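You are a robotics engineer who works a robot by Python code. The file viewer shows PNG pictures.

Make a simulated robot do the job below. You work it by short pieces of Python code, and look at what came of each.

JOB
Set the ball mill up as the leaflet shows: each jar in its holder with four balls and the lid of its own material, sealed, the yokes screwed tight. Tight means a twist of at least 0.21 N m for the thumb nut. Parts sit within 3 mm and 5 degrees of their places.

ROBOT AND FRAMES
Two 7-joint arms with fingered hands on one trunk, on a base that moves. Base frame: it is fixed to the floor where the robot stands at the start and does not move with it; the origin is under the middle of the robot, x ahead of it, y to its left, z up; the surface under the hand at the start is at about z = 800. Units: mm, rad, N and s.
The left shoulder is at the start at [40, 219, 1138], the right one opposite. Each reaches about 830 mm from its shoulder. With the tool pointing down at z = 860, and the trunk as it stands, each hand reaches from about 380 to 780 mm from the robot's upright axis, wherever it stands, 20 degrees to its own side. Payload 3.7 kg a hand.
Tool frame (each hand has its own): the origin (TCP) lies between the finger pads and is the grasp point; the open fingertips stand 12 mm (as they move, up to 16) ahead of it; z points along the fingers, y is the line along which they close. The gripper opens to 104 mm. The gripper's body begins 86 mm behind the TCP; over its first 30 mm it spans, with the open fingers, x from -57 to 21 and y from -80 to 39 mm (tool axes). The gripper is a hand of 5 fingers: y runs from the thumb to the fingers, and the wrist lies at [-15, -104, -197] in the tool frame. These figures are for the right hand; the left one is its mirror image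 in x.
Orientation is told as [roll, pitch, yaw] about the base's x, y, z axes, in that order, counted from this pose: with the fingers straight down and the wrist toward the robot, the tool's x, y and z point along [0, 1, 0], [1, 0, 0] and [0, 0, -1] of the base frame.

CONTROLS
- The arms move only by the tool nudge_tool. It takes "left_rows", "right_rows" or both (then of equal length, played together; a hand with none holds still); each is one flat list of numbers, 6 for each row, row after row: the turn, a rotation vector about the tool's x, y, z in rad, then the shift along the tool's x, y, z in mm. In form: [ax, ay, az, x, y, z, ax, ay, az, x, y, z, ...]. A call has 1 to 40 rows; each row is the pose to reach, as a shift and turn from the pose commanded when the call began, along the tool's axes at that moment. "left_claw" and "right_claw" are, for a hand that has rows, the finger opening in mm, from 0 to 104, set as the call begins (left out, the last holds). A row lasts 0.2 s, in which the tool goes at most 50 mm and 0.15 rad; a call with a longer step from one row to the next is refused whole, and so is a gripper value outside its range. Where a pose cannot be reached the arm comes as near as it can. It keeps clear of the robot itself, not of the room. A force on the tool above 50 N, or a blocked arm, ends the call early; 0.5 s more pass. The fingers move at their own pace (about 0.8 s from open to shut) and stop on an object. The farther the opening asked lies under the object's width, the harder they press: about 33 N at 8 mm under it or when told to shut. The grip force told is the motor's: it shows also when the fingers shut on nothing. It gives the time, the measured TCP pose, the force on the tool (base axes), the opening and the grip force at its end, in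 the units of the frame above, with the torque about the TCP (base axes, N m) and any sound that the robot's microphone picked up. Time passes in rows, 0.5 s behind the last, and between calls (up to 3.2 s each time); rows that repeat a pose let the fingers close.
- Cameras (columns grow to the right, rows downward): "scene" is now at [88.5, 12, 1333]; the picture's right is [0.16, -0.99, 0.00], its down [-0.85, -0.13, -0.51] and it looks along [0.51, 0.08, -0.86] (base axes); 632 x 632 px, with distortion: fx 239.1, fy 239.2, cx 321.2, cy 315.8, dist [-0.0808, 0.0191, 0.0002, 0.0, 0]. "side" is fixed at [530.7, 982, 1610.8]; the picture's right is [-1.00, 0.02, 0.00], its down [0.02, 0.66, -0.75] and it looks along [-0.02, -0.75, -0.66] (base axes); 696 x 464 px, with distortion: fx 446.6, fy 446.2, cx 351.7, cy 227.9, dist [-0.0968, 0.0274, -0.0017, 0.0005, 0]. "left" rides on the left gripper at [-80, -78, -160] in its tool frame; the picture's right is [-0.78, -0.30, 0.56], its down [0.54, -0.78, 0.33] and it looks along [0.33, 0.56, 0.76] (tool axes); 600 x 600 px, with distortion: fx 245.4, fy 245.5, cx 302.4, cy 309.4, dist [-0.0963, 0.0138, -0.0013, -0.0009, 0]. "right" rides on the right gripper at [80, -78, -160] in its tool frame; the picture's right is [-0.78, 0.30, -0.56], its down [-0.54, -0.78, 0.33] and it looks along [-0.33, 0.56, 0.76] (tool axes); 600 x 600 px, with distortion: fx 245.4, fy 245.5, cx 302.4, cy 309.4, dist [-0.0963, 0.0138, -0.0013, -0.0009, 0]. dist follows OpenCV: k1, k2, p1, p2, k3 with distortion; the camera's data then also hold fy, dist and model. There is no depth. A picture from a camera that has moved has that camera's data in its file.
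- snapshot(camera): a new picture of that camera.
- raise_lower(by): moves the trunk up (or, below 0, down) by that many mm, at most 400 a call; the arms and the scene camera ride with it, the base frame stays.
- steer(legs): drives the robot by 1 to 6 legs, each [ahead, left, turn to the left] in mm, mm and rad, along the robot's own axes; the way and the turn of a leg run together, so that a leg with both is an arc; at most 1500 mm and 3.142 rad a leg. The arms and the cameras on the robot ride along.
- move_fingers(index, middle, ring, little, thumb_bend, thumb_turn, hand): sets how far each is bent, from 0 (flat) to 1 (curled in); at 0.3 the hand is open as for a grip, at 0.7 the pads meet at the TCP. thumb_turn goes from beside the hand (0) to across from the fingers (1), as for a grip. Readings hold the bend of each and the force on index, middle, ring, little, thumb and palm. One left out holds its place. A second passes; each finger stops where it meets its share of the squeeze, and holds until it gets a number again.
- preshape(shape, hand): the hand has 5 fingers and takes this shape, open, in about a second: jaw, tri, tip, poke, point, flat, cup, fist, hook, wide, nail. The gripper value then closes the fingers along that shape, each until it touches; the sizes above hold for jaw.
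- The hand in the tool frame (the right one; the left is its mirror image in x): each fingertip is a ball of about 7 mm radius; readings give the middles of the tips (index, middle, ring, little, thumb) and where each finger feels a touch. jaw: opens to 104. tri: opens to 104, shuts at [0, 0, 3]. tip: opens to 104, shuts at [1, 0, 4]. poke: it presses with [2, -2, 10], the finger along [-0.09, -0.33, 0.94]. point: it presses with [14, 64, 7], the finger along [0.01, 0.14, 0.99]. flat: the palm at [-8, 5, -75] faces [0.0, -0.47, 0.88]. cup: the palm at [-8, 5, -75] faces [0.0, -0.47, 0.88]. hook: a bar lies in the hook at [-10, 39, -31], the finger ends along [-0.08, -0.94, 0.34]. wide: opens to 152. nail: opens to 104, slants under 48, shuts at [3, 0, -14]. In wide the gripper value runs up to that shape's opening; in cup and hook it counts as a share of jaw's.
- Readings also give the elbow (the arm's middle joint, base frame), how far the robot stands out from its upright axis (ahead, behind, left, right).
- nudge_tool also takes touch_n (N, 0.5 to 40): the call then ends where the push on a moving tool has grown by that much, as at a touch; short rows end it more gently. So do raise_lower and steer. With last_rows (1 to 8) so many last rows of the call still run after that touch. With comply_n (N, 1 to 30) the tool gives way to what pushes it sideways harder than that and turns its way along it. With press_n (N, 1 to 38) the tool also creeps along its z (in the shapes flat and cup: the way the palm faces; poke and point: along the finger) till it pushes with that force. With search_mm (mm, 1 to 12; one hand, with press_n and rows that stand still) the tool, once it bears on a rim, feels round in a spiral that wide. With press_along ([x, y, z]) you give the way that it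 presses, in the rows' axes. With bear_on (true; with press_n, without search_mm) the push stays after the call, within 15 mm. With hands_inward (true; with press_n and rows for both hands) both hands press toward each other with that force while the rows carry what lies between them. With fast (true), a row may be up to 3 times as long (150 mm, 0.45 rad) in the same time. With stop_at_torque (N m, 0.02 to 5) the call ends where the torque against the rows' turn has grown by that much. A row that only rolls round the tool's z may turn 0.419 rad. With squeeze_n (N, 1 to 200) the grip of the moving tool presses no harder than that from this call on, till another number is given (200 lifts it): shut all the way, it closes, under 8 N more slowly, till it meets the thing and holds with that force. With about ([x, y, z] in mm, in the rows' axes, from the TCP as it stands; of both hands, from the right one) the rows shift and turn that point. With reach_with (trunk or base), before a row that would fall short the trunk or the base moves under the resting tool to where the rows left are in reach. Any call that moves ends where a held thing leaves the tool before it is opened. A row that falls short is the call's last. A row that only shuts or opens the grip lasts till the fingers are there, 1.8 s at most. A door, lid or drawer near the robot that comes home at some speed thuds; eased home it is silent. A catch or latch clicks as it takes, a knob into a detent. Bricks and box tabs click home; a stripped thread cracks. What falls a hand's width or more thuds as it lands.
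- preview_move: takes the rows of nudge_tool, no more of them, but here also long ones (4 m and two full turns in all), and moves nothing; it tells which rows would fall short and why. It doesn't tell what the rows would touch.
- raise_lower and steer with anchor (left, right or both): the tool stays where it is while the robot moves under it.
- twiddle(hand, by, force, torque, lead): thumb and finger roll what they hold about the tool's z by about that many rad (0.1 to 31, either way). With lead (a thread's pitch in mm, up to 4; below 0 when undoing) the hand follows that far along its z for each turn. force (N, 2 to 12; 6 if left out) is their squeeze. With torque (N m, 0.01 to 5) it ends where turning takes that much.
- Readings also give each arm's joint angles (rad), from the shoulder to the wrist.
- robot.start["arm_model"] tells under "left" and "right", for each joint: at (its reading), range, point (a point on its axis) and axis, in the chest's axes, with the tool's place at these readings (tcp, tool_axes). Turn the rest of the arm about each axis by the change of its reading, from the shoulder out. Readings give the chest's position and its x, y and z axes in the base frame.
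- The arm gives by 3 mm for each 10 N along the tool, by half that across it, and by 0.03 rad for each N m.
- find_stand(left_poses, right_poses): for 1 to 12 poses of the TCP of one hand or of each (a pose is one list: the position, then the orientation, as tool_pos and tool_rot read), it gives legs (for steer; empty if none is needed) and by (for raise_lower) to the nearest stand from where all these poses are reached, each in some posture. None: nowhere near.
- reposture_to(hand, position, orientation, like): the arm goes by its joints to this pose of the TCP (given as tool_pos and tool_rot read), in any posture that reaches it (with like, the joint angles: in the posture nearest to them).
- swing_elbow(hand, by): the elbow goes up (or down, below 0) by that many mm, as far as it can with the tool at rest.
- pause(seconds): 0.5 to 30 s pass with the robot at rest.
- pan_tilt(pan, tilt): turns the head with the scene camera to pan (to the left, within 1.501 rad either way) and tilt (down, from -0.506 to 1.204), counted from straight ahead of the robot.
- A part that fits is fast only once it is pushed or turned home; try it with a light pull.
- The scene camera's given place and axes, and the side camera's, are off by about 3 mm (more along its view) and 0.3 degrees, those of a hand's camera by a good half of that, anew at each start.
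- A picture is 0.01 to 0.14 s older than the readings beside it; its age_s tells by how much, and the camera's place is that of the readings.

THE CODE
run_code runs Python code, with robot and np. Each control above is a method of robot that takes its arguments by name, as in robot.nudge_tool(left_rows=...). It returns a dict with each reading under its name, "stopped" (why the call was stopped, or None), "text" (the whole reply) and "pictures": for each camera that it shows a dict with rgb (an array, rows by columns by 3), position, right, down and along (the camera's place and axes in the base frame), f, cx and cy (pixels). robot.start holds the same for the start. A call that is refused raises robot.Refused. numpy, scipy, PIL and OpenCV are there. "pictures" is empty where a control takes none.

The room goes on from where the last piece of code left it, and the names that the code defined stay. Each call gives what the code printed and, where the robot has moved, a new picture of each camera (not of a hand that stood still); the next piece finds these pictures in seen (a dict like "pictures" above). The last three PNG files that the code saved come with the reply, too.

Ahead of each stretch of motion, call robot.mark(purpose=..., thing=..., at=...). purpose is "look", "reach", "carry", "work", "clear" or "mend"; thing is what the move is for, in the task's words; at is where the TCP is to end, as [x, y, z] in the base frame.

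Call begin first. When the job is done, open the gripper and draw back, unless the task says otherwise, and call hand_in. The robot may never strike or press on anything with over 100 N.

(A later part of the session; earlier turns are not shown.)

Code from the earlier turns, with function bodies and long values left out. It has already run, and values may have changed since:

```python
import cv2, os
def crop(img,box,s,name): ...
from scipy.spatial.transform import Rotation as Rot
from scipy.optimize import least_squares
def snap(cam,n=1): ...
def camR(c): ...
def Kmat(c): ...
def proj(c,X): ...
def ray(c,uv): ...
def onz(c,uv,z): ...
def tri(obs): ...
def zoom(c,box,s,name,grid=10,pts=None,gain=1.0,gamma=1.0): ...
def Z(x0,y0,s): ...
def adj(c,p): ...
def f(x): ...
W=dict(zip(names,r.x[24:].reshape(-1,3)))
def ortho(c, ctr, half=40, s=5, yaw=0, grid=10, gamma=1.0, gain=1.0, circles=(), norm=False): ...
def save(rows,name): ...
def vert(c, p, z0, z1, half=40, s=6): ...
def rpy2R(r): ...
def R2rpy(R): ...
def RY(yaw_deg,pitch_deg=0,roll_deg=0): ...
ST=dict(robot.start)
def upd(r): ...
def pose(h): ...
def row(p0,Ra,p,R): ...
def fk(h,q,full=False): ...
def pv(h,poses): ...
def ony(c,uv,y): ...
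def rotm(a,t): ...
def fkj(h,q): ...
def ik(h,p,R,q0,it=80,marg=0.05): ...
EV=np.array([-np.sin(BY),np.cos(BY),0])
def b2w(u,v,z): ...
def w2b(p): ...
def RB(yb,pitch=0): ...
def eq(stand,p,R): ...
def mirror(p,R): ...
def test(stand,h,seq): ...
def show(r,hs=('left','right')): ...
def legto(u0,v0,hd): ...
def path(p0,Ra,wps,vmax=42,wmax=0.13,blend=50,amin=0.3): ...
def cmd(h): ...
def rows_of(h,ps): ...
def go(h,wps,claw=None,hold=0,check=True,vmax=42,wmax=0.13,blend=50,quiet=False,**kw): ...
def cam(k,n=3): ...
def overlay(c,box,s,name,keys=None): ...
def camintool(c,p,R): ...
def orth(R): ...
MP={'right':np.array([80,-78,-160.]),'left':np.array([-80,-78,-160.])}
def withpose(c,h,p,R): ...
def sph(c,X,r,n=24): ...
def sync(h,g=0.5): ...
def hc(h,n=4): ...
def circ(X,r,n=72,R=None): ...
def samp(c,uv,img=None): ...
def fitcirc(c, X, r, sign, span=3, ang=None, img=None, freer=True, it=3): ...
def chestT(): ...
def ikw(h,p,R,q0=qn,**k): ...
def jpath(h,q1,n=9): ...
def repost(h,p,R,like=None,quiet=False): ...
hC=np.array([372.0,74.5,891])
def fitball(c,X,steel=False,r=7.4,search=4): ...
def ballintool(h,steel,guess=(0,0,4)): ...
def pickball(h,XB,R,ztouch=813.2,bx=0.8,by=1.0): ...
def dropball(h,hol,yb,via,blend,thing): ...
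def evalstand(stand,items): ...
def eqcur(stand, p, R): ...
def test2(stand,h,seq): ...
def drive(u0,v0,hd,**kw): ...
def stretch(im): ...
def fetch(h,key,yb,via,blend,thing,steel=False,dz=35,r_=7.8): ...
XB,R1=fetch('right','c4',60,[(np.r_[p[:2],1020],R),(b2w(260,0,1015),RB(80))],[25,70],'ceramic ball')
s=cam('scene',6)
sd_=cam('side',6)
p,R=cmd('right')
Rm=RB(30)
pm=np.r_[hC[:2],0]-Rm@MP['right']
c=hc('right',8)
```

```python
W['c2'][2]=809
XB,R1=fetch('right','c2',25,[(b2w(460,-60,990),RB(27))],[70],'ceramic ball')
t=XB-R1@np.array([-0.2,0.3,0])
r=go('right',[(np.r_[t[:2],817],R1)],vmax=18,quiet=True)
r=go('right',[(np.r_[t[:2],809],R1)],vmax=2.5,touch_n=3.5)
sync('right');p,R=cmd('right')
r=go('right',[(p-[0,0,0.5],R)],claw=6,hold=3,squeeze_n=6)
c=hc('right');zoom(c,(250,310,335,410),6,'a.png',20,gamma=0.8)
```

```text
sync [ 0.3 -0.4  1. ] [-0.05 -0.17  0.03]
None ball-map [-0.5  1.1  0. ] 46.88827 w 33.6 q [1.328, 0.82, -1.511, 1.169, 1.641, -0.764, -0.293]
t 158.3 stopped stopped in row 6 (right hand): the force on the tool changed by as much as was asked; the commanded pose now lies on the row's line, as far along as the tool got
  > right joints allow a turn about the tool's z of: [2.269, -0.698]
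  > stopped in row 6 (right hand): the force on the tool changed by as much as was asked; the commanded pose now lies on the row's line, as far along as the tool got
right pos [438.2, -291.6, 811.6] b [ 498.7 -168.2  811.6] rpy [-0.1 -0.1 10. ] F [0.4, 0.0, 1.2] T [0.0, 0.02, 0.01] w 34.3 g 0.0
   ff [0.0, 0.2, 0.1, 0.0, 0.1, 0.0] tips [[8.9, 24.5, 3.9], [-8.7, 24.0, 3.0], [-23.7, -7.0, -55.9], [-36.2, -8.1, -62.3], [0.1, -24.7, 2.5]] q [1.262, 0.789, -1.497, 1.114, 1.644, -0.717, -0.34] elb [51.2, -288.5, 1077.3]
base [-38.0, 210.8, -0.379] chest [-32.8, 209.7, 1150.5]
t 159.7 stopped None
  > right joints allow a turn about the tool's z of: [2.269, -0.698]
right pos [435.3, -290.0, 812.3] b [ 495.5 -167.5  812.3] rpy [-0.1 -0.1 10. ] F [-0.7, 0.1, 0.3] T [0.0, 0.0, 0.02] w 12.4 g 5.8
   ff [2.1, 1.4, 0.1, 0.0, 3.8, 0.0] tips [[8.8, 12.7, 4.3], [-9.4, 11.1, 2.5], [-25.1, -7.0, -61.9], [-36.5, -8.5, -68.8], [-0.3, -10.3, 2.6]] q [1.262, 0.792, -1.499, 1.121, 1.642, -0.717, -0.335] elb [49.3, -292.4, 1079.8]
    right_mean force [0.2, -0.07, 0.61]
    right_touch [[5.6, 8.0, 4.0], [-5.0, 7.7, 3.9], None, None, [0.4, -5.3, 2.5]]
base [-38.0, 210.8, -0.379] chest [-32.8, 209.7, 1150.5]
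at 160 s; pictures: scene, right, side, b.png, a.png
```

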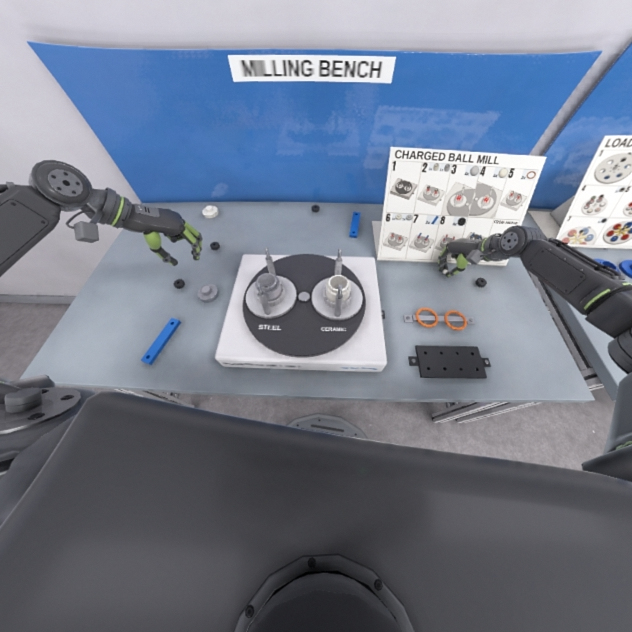

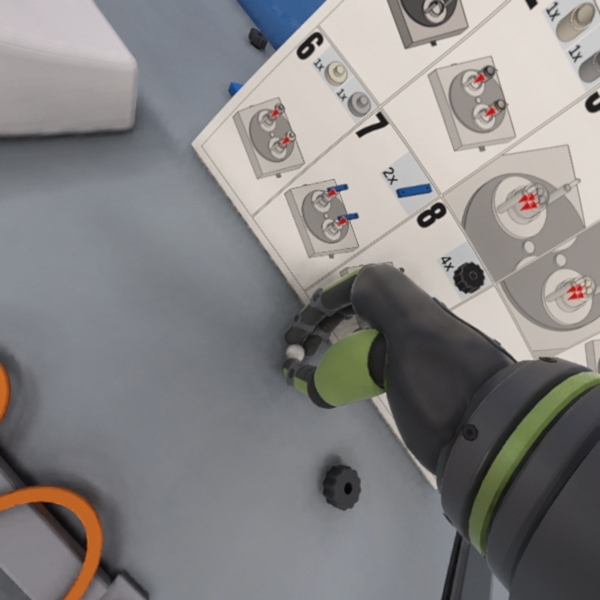

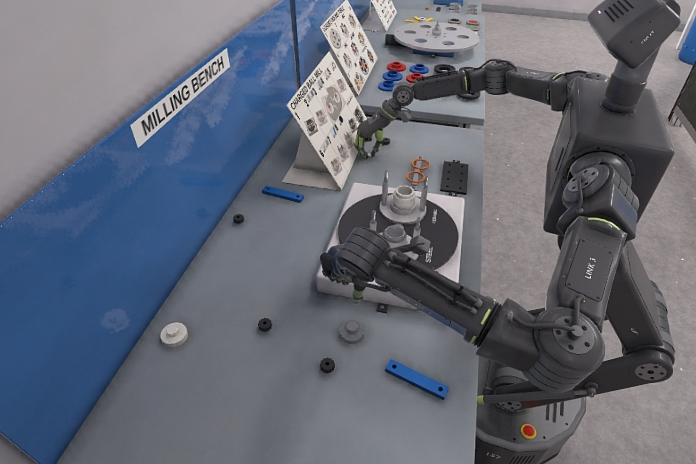

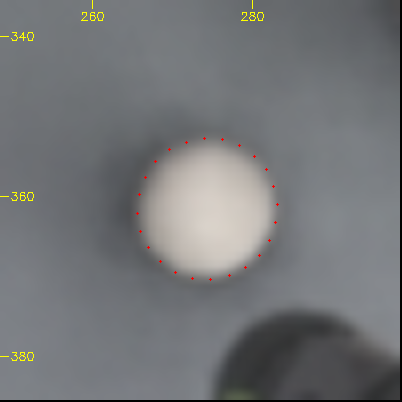

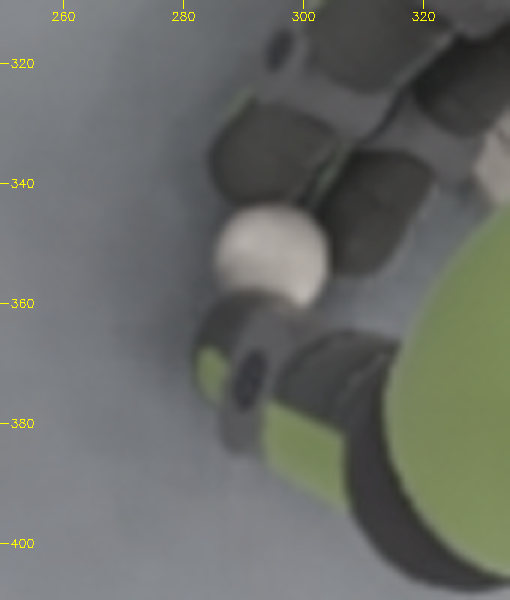

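```python
robot.mark(purpose='carry',thing='ceramic ball',at=[372,74.5,945])
p,R=cmd('right')
r=go('right',[(p+[0,0,10],R)],hold=4,vmax=6)
c=hc('right');zoom(c,(250,310,335,410),6,'a.png',20,gamma=0.8)
```

```text
t 161.7 stopped None
  > right joints allow a turn about the tool's z of: [2.269, -0.698]
right pos [436.5, -289.3, 820.7] b [ 496.5 -166.5  820.7] rpy [-0.1 -0.1 10. ] F [0.6, 0.8, -0.1] T [-0.01, -0.01, -0.02] w 9.4 g 6.0
   ff [3.5, 1.9, 0.1, 0.0, 4.3, 0.0] tips [[7.9, 12.4, 4.5], [-9.3, 9.6, 3.4], [-25.2, -4.6, -66.3], [-37.0, -6.0, -70.8], [0.0, -12.7, 3.4]] q [1.276, 0.799, -1.496, 1.136, 1.634, -0.733, -0.319] elb [50.0, -291.9, 1083.7]
    right_mean force [0.03, 0.15, 0.06]
    right_touch [[5.2, 8.2, 3.7], [-5.1, 6.4, 3.9], None, None, [1.0, -5.8, 4.0]]
base [-38.0, 210.8, -0.379] chest [-32.8, 209.7, 1150.5]
at 162 s; pictures: scene, right, side, a.png
```

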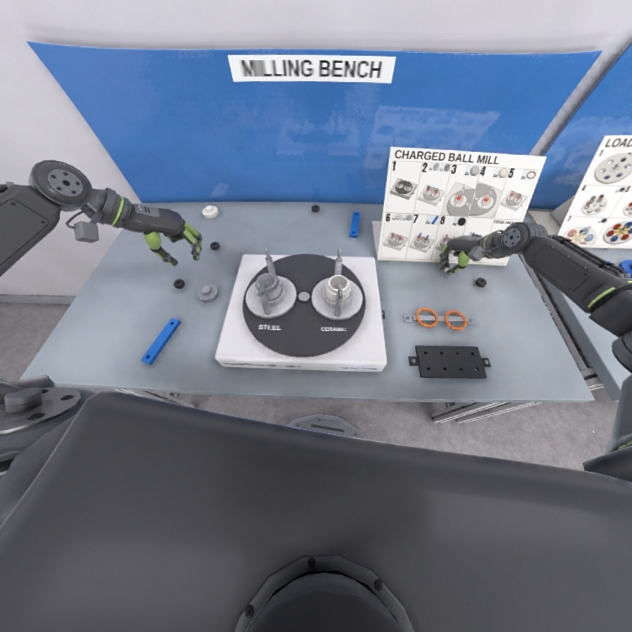

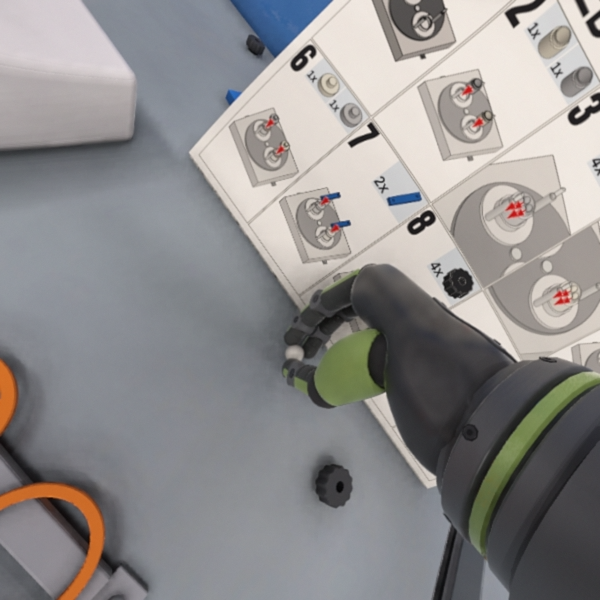

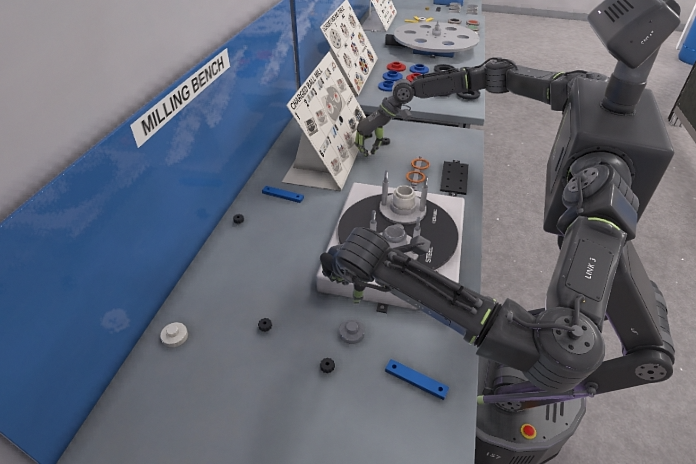

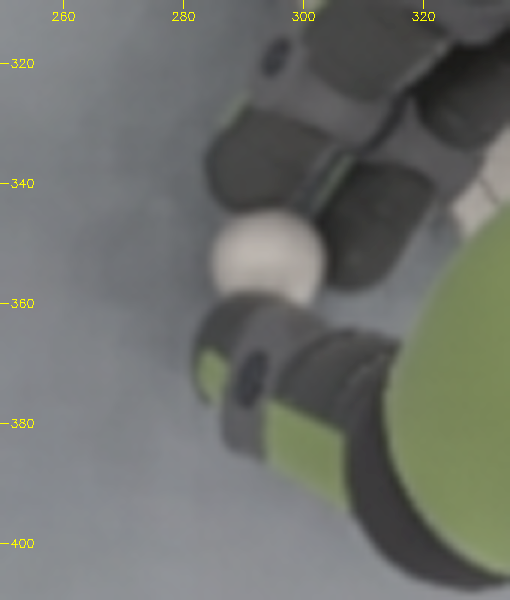

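```python
p,R=cmd('right')
def dropball(h,hol,yb,via,blend,thing,off=(0,0)):
    R=RB(yb);t=hol[:2]+np.array(off)
    r=go(h,via+[(np.r_[t,1020],R),(np.r_[t,945.5],R)],blend=blend+[25],vmax=38,quiet=True)
    sync(h,0.6);c=hc(h);p,R=cmd(h)
    J=fitcirc(c,np.r_[hol[:2],932],19.3,0,span=3,freer=False)
    print('stopped',r['stopped'],'ff',r[h+'_finger forces'],'w',r[h+'_width'],'jar-tool',(J[0]-p).round(1),J[2:])
    im1=zoom(c,(230,305,340,415),6,None,20,gamma=0.7)
    if r['stopped'] or r[h+'_finger forces'][4]<1.5 or np.linalg.norm((J[0]-p)[:2])>7:
        save([im1],'a.png');raise RuntimeError('check')
    r=go(h,[(p,R)],claw=34,hold=2,quiet=True)
    c=hc(h);save([im1,zoom(c,(230,305,340,415),6,None,20,gamma=0.7)],'a.png')
dropball('right',hC,105,[(b2w(470,-150,900),RB(35)),(b2w(400,20,1018),RB(75))],[30,70],'ceramic ball',off=(1,3))
```

```text
sync [-0.2  1.4  0.2] [0.2  0.25 0.04]
stopped None ff [3.5, 2.1, 0.0, 0.1, 4.0, 0.0] w 8.9 jar-tool [ -1.3  -3.1 -13.6] (np.float64(0.1040388014618312), np.int64(70))
at 167 s; pictures: scene, right, side, a.png
```

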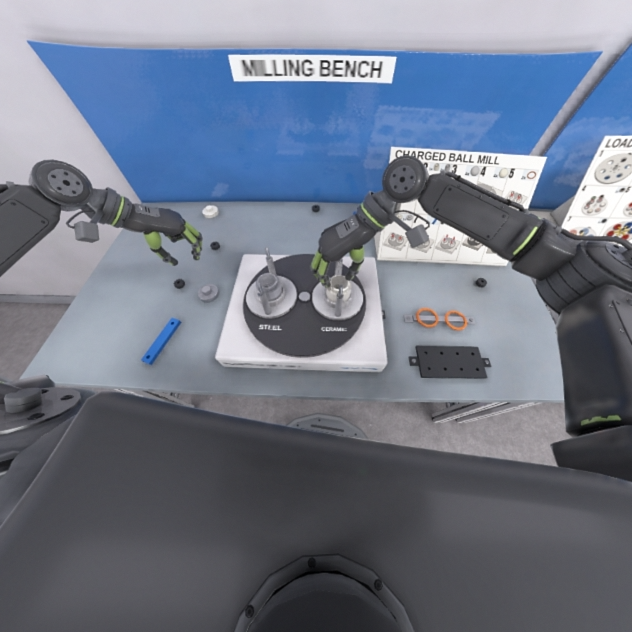

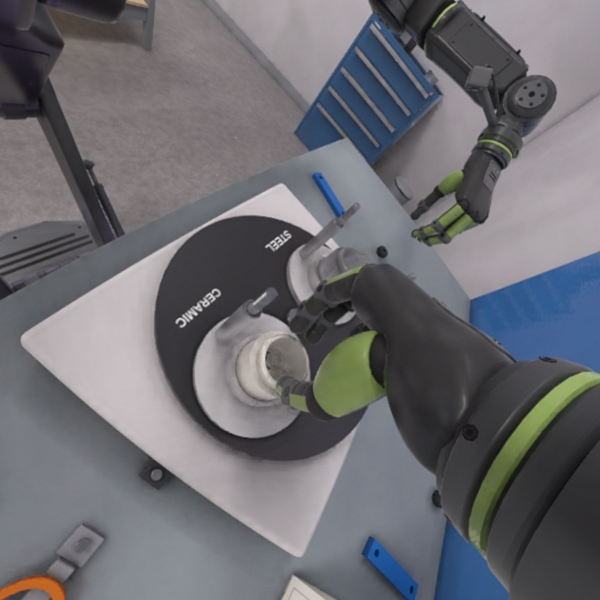

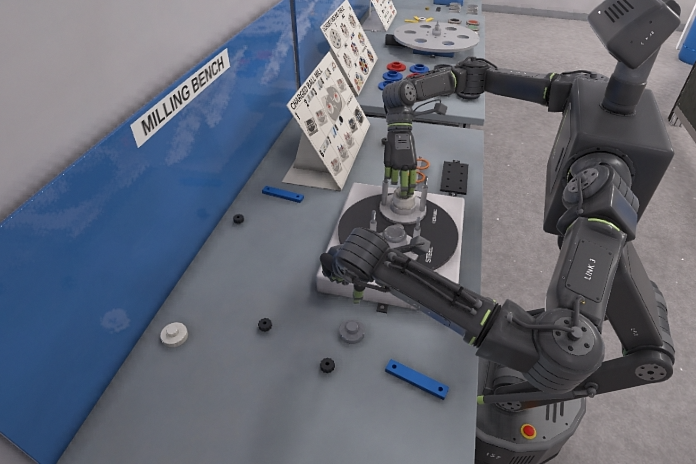

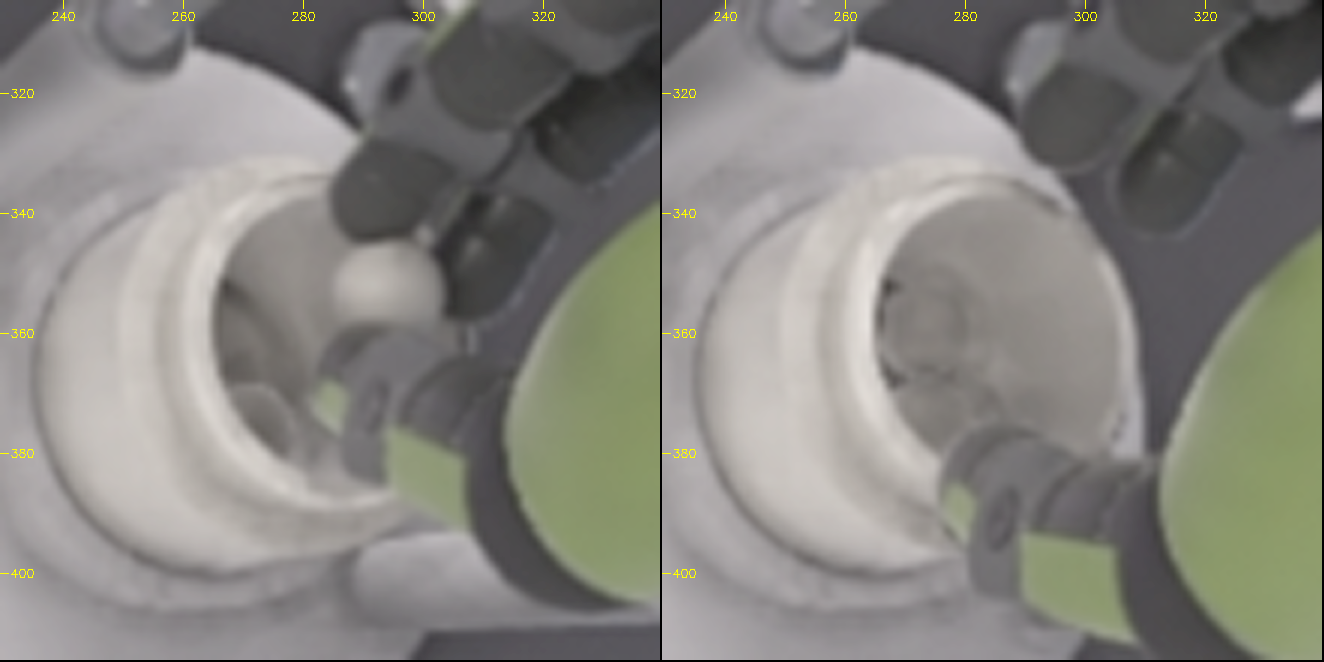

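```python
p,R=cmd('right');X=W['r1']
robot.mark(purpose='reach',thing='seal',at=[float(X[0]),float(X[1]),813.])
R1=RB(0)
r=go('right',[(np.r_[p[:2],1020],R),(b2w(335,20,1015),RB(50)),(np.r_[X[:2],900],R1),(np.r_[X[:2],845],R1)],blend=[25,70,30],claw=80)
sync('right',0.6);c=hc('right',8)
def orange(c):
    f=c['rgbf'].astype(np.float32);return (f[...,0]-f[...,2])
for z in (808,810,812):
    print(z,fitcirc(c,np.r_[X[:2],z],29.5,-1,span=4,img=orange(c),ang=[(330,150)]),fitcirc(c,np.r_[X[:2],z],23,1,span=4,img=orange(c)))
zoom(c,(200,280,380,520),5,'a.png',20)
```

```text
t 171.5 stopped None
  > right joints allow a turn about the tool's z of: [1.92, -3.84]
right pos [299.5, -155.8, 847.3] b [329.6 -73.  847.3] rpy [ -0.1  -0.1 -14.9] F [1.1, 0.8, 0.8] T [0.0, 0.01, -0.01] w 78.0 g 0.1
   ff [0.0, 0.0, 0.0, 0.0, 0.0, 0.1] tips [[7.5, 46.9, 3.8], [-9.1, 45.4, 3.9], [-24.6, -6.5, -55.0], [-36.4, -8.4, -61.9], [-0.5, -48.0, 3.1]] q [1.316, 1.087, -1.66, 2.166, 0.682, -1.073, 1.201] elb [-35.3, -319.2, 1103.7]
base [-38.0, 210.8, -0.379] chest [-33.2, 210.7, 1147.8]
sync [-0.7  1.7  1.8] [-0.13 -0.01  0.04]
808 (array([ 301.36657981, -159.64908399,  808.        ]), np.float64(29.86590784592148), np.float64(0.061511365520335204), np.int64(45)) (array([ 301.51292136, -159.34118039,  808.        ]), np.float64(23.405361602173564), np.float64(0.15642864161572945), np.int64(90))
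810 (array([ 300.80161438, -158.67811866,  810.        ]), np.float64(29.600696522843126), np.float64(0.07172729168669889), np.int64(45)) (array([ 300.94638257, -158.31201896,  810.        ]), np.float64(23.165341625391427), np.float64(0.16755602369706324), np.int64(90))
812 (array([ 300.2276985 , -157.64521283,  812.        ]), np.float64(29.283516946636027), np.float64(0.07253222978181029), np.int64(45)) (array([ 300.38790015, -157.31295911,  812.        ]), np.float64(22.93400400926552), np.float64(0.15244888531240974), np.int64(90))
at 171 s; pictures: scene, right, side, a.png
```

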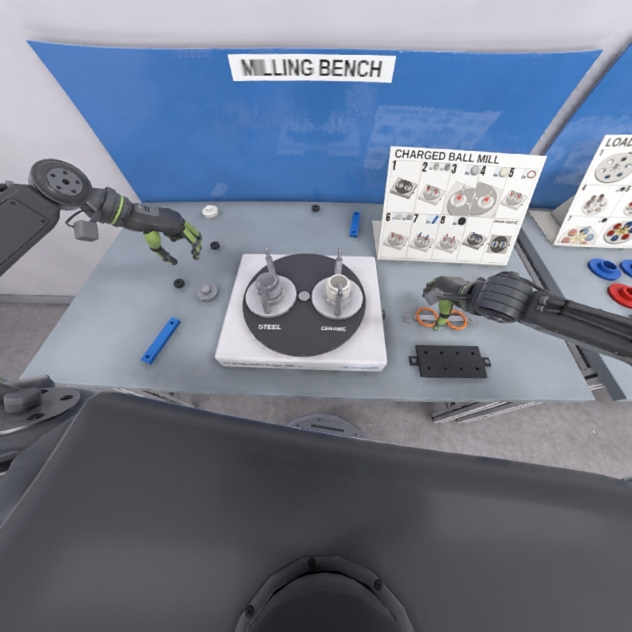

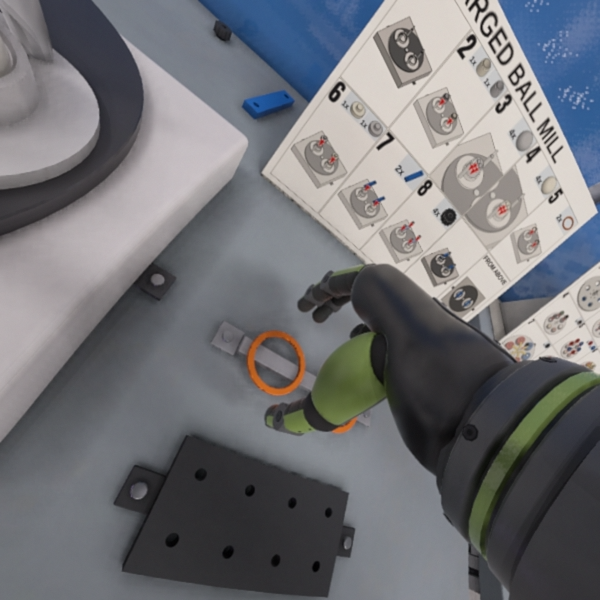

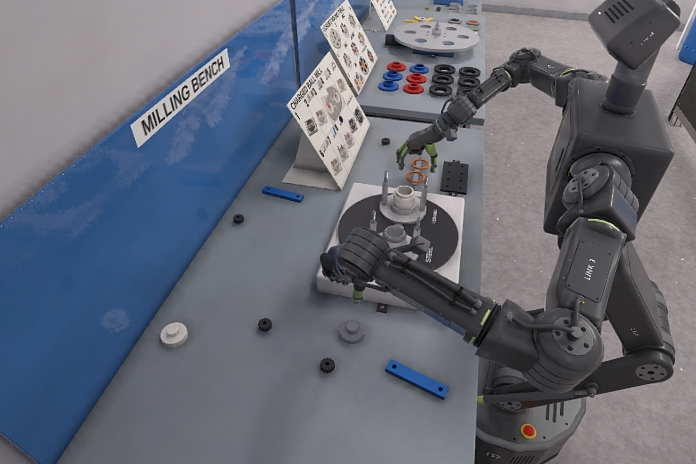

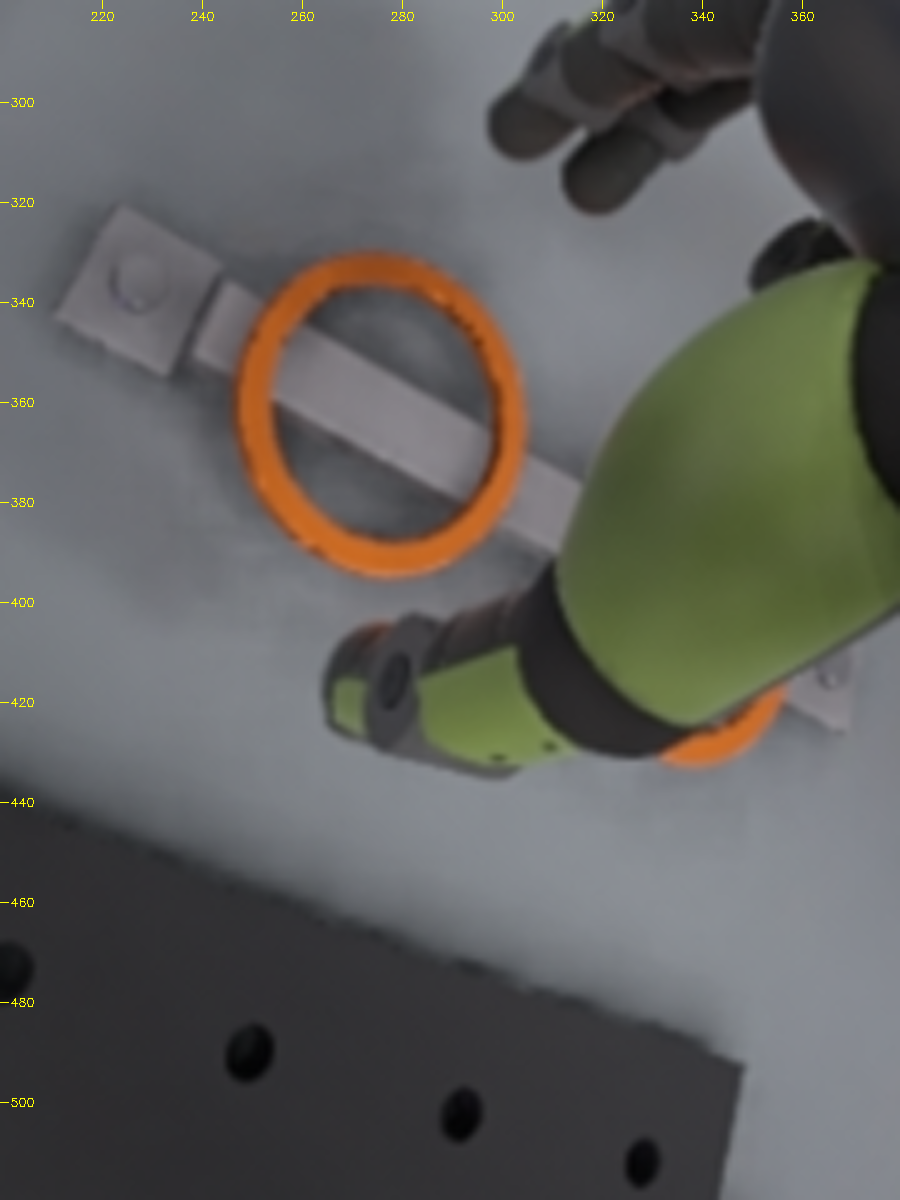

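```python
def ringfit(c,X,ro=29.4,ri=23.3,ang=None,span=3):
    o=orange(c)
    a=fitcirc(c,X,ro,-1,span=span,img=o,ang=ang);b=fitcirc(c,X,ri,1,span=span,img=o,ang=ang)
    return (a[0]+b[0])/2,a[1],b[1],a[2],b[2]
XR=ringfit(c,np.r_[X[:2],809.8])[0];print(XR)
def pickring(XR,R1):
    t=XR-R1@np.array([-0.3,0,0])
    r=go('right',[(np.r_[t[:2],817],R1)],vmax=18,quiet=True)
    r=go('right',[(np.r_[t[:2],809],R1)],vmax=2.5,touch_n=2,quiet=True);print(r['stopped'],r['right_tool_pos'],r['right_finger forces'])
    sync('right');p,R=cmd('right')
    r=go('right',[(p+[0,0,0.4],R)],claw=45,hold=4,squeeze_n=7)
    c=hc('right');zoom(c,(235,295,355,415),7,'a.png',20,gamma=0.8)
pickring(XR,R1)
```

```text
[ 301.10271017 -158.48949832  809.8       ]
stopped in row 5 (right hand): the force on the tool changed by as much as was asked; the commanded pose now lies on the row's line, as far along as the tool got [299.1, -159.5, 811.6] [0.0, 0.3, 0.0, 0.0, 0.0, 0.0]
t 175.9 stopped stopped in row 5 (right hand): the held thing left the tool; the commanded pose is now the measured one
  > right joints allow a turn about the tool's z of: [1.92, -0.698]
  > stopped in row 5 (right hand): the held thing left the tool; the commanded pose is now the measured one
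right pos [300.6, -157.7, 811.7] b [331.2 -74.5 811.7] rpy [ -0.1  -0.2 -14.9] F [1.3, -0.7, 0.8] T [0.0, 0.05, -0.03] w 42.8 g 0.0
   ff [0.1, 0.0, 0.0, 0.0, 0.6, 0.0] tips [[8.7, 28.9, 3.7], [-8.1, 28.6, 3.2], [-24.4, -7.2, -55.9], [-36.4, -8.4, -61.9], [0.5, -29.9, 3.2]] q [1.232, 1.066, -1.674, 2.108, 0.588, -1.016, 1.23] elb [-30.6, -317.3, 1090.8]
    right_mean force [-0.1, 0.45, 0.15]
    right_touch [None, None, None, None, [4.3, -32.7, 12.2]]
base [-38.0, 210.8, -0.378] chest [-33.5, 210.7, 1147.8]
at 176 s; pictures: scene, right, side, a.png
```

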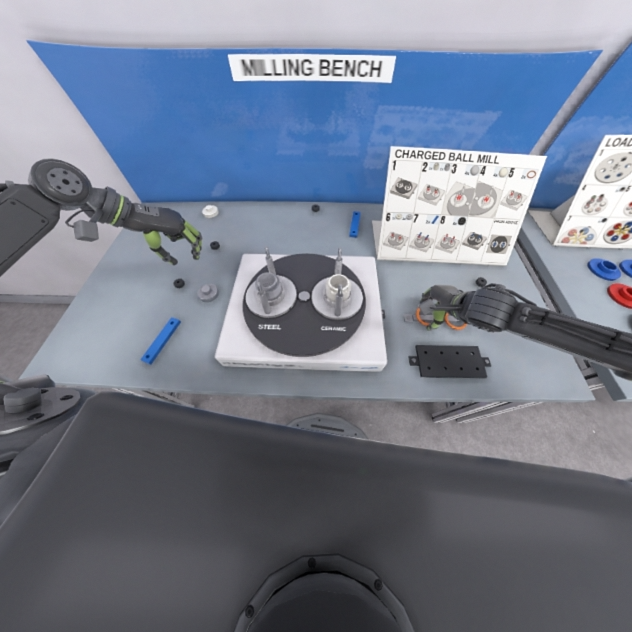

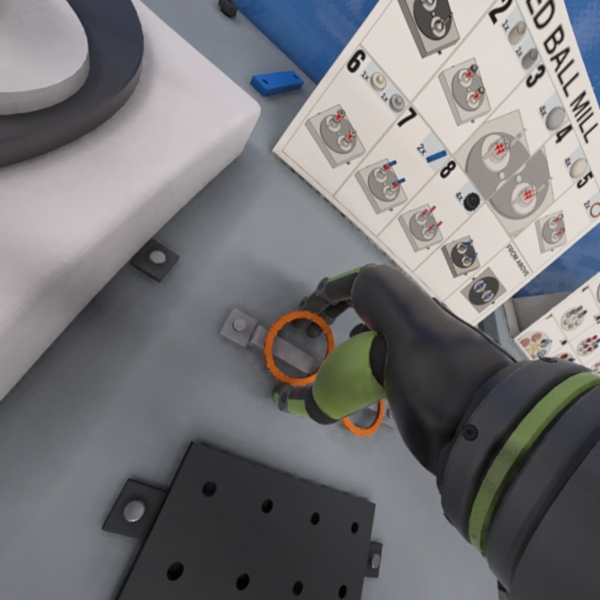

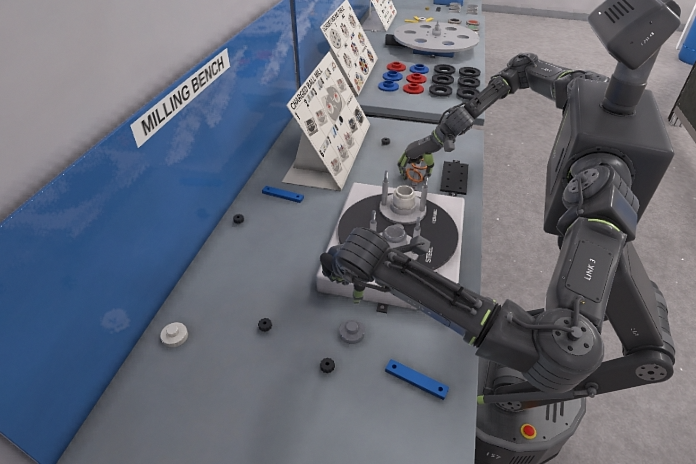

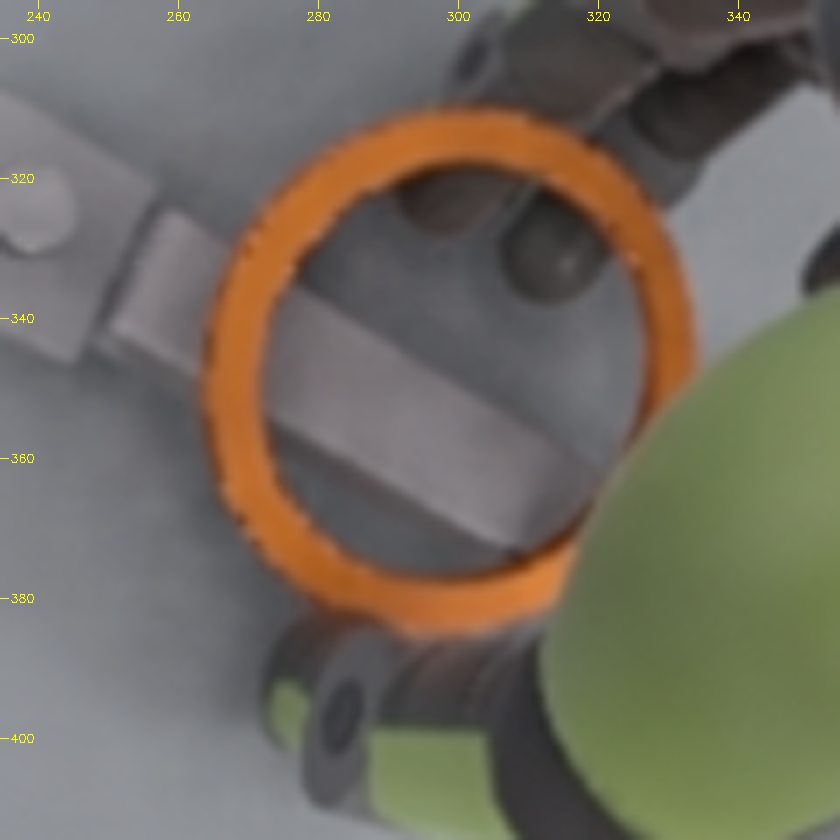

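```python
def edgepts(c,X,Rr,r,sign,img,span=3,n=120,thr=None):
    from scipy.ndimage import gaussian_filter1d
    t=np.linspace(0,2*np.pi,n,endpoint=False);rs=np.arange(-span,span+.01,0.1)+r
    e=np.c_[np.cos(t),np.sin(t),0*t]@Rr.T
    P=np.array(X)+rs[None,:,None]*e[:,None,:]
    uv=proj(c,P.reshape(-1,3));v=samp(c,uv,img).mean(1).reshape(n,-1)
    g=gaussian_filter1d(v,4,axis=1,order=1,mode='nearest')*sign
    j=g.argmax(1);w=g.max(1);ok=(j>1)&(j<len(rs)-2)&(w>(thr if thr else 0.45*np.percentile(w,75)))
    return uv.reshape(n,-1,2)[np.arange(n),j][ok]
def planeint(c,uv,X,nrm):
    d=ray(c,uv);t=((X-c['position'])@nrm)/(d@nrm);return c['position']+d*t[:,None]
def ring3d(cs,X,tilt=(0,0),ro=29.3,ri=23.5,th=2.5,span=4):
    x=np.r_[X,tilt].astype(float)
    for it in range(4):
        Rr=Rot.from_rotvec([x[3],x[4],0]).as_matrix();obs=[]
        for c in cs:
            o=orange(c)
            obs.append((c,edgepts(c,x[:3],Rr,ro,-1,o,span),ro,1));obs.append((c,edgepts(c,x[:3],Rr,ri,1,o,span),ri,-1))
        def f(x):
            n=Rot.from_rotvec([x[3],x[4],0]).as_matrix()[:,2];res=[]
            for c,uv,r_,sg in obs:
                d=[np.linalg.norm(planeint(c,uv,x[:3]+n*h,n)-x[:3]-n*h,axis=1) for h in (-th/2,th/2)]
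                res.append((np.minimum(*d) if sg>0 else np.maximum(*d))-r_)
            return np.concatenate(res)
        s=least_squares(f,x,loss='cauchy',f_scale=0.3,x_scale=[1,1,1,.03,.03]);x=s.x;span=max(2,span*0.7)
    return x,np.median(abs(s.fun)),len(s.fun)
sync('right');c=hc('right',8);p,R=cmd('right');print(p)
for g in ([0,0,2],[0,0,8]):
    x,e,n=ring3d([c],np.r_[p[:2],p[2]+g[2]],tilt=-0.2*EV[:2],ro=29.0,ri=23.7);print(w2b(x[:3]).round(1),np.degrees(w2b(np.r_[x[3:],0])).round(1),e,n)
Rr=Rot.from_rotvec([x[3],x[4],0]).as_matrix()
sd_=cam('side',8);s=cam('scene',6)
save([zoom(c,(235,295,355,415),5,None,20,pts=proj(c,circ(x[:3],29,R=Rr))),zoom(sd_,(395,150,440,195),13,None,10,pts=proj(sd_,circ(x[:3],26,36,R=Rr)))],'a.png')
print(w2b(XR))
```

```text
[ 300.63343569 -158.78122387  811.93283375]
[335.6 -74.2 816.1] [ -0.2 -24.6   0. ] 0.1198557192113956 208
[335.6 -74.2 816.1] [ -0.1 -24.6   0. ] 0.11797235449937382 208
[331.86298473 -75.1579837  809.8       ]
at 176 s; pictures: a.png
```

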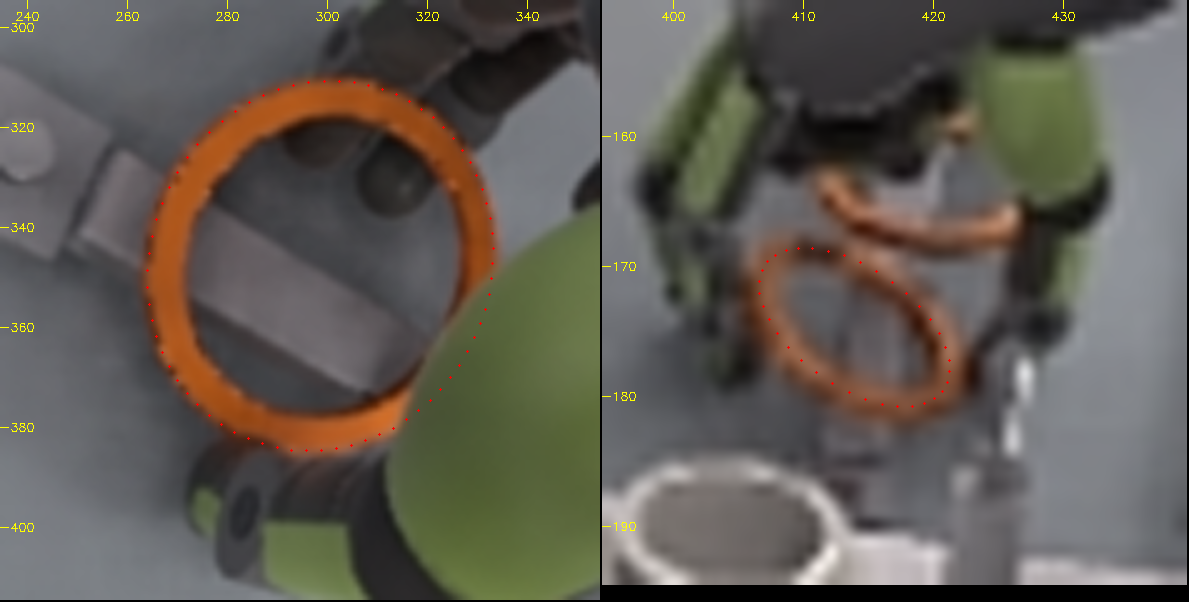

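```python
print('bar far edge',[w2b(x).round(1) for x in onz(c,[(235+300/7,295+285/7),(235+590/7,295+462/7)],808)])
print('bar near edge',[w2b(x).round(1) for x in onz(c,[(235+280/7,295+422/7),(235+505/7,295+545/7)],808)])
robot.mark(purpose='mend',thing='seal',at=[float(v) for v in p])
r=go('right',[(p+[0,0,0.3],R)],claw=66,hold=2)
c=hc('right',6)
x,e,n=ring3d([c],b2w(336,-74.2,811),tilt=-0.08*EV[:2],ro=29.0,ri=23.7);print(w2b(x[:3]).round(1),np.degrees(w2b(np.r_[x[3:],0])).round(1),e,n)
Rr=Rot.from_rotvec([x[3],x[4],0]).as_matrix()
zoom(c,(235,295,355,415),7,'a.png',20,pts=proj(c,circ(x[:3],29,R=Rr)))
```

```text
bar far edge [array([338.4, -55.9, 808. ]), array([338.6, -99.1, 808. ])]
bar near edge [array([323. , -59.9, 808. ]), array([323.8, -91.3, 808. ])]
t 177.3 stopped None
  > right joints allow a turn about the tool's z of: [1.92, -0.698]
right pos [300.4, -158.2, 811.8] b [331.1 -75.1 811.8] rpy [ -0.1  -0.2 -14.9] F [0.1, -0.1, -0.3] T [-0.02, 0.01, -0.02] w 66.5 g 0.1
   ff [0.0, 0.0, 0.0, 0.0, 0.1, 0.0] tips [[9.3, 40.3, 3.9], [-8.3, 41.4, 4.0], [-24.4, -7.2, -55.9], [-36.4, -8.4, -61.9], [0.3, -41.4, 3.8]] q [1.232, 1.068, -1.674, 2.11, 0.588, -1.014, 1.23] elb [-33.8, -319.1, 1087.3]
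    right_mean force [0.01, 0.09, -0.32]
base [-38.0, 210.8, -0.379] chest [-33.5, 210.7, 1147.8]
[332.4 -73.6 810.8] [-0.2  0.7  0. ] 0.1047991483340418 231
at 177 s; pictures: scene, right, side, a.png
```

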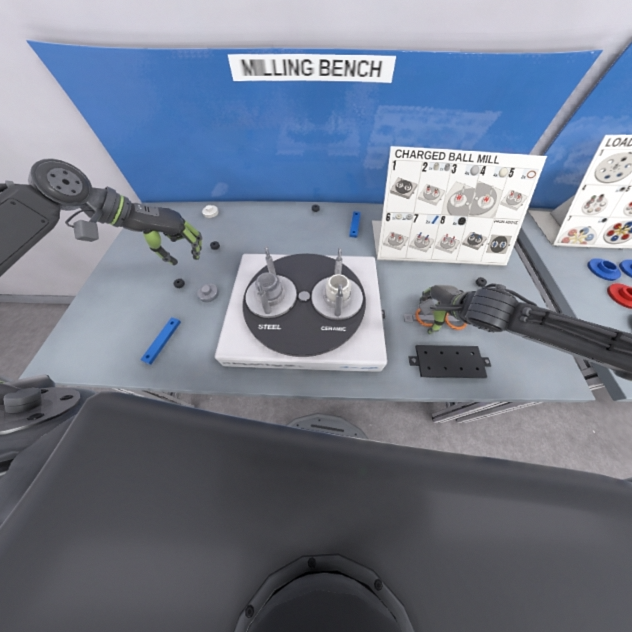

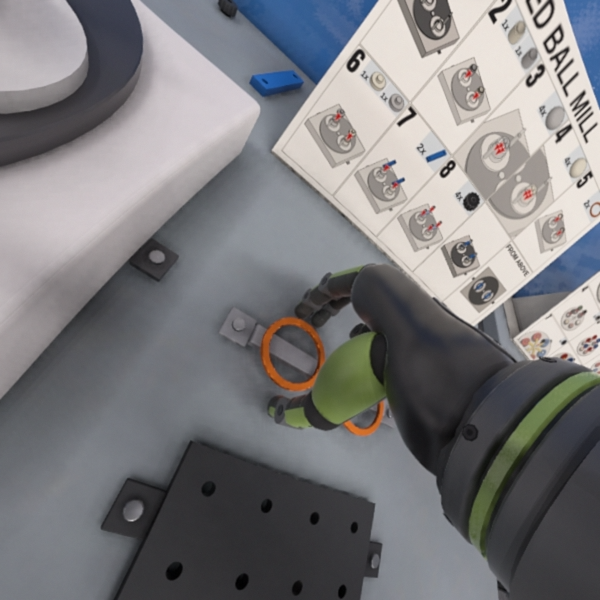

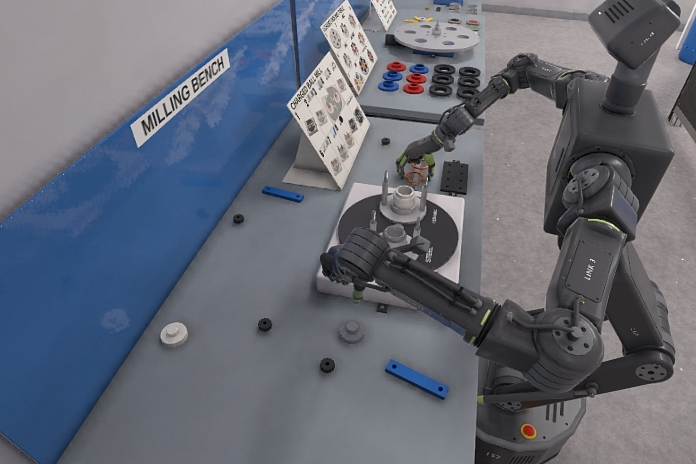

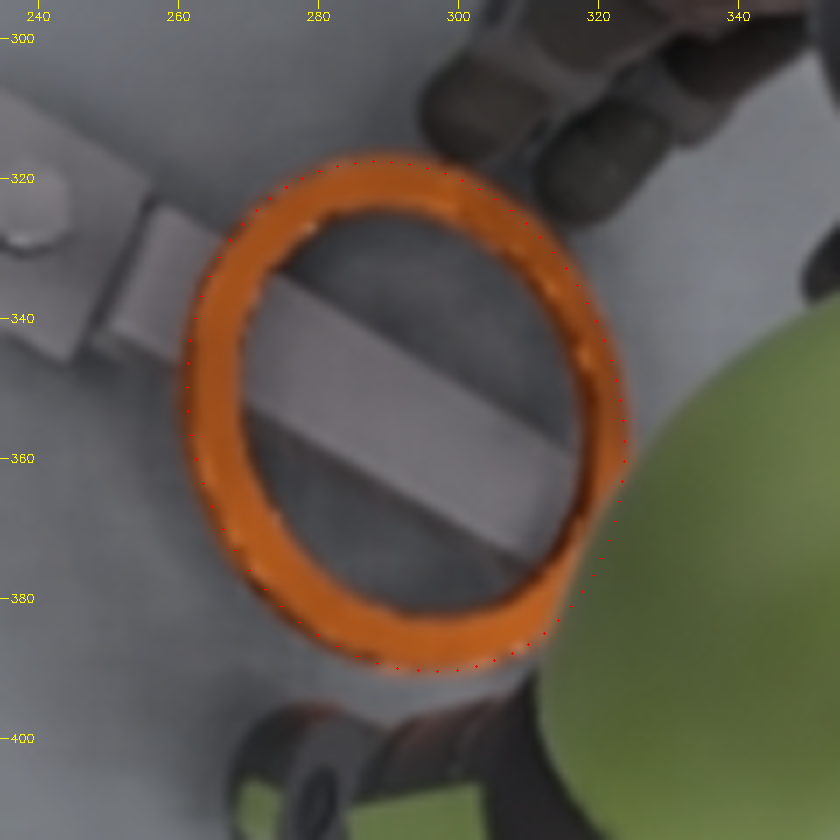

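```python
p,R=cmd('right');print(p,x[:3])
robot.mark(purpose='reach',thing='seal',at=[float(x[0]),float(x[1]),814.4])
t=np.r_[x[:2],p[2]+2.3]-R@np.array([-0.3,0,0])
r=go('right',[(t,R)],quiet=True)
r=go('right',[(t,R)],claw=49,hold=4,squeeze_n=4)
def ringcheck(zt=3):
    c=withpose(snap('right',6),'right',np.zeros(3),RY(0))
    x,e,n=ring3d([c],np.array([0,0,-zt]),ro=29.0,ri=23.7);print('ring: tool y,x,z',(x[:3]*[1,1,-1]).round(1),'tilt',np.degrees(x[3:]).round(1),round(e,2),n)
    Rr=Rot.from_rotvec([x[3],x[4],0]).as_matrix()
    zoom(c,(235,295,355,415),7,'a.png',20,pts=proj(c,circ(x[:3],29,36,R=Rr)))
    return x
xr=ringcheck()
```

```text
[ 300.63343569 -158.78122387  812.23283375] [ 302.06993795 -157.12875498  810.83459098]
t 179.5 stopped None
  > right joints allow a turn about the tool's z of: [1.92, -0.698]
right pos [302.0, -156.8, 816.0] b [332.3 -73.3 816. ] rpy [ -0.1  -0.2 -14.9] F [0.2, 0.4, 0.0] T [-0.02, -0.01, 0.0] w 52.8 g 3.7
   ff [1.8, 2.0, 0.1, 0.0, 3.7, 0.0] tips [[9.1, 33.1, 4.9], [-8.7, 34.0, 3.7], [-24.4, -6.1, -61.9], [-37.4, -6.8, -67.0], [-0.1, -34.2, 3.0]] q [1.237, 1.061, -1.67, 2.112, 0.595, -1.026, 1.23] elb [-30.3, -317.9, 1090.3]
    right_mean force [0.05, 0.11, 0.05]
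    right_touch [[8.0, 28.5, 3.9], [-7.8, 29.0, 4.3], None, None, [-1.0, -28.2, 3.7]]
base [-38.0, 210.8, -0.379] chest [-33.5, 210.7, 1147.8]
ring: tool y,x,z [ 1.4 -2.1  5.1] tilt [-0.1  0.1] 0.14 212
at 180 s; pictures: scene, right, side, a.png
```

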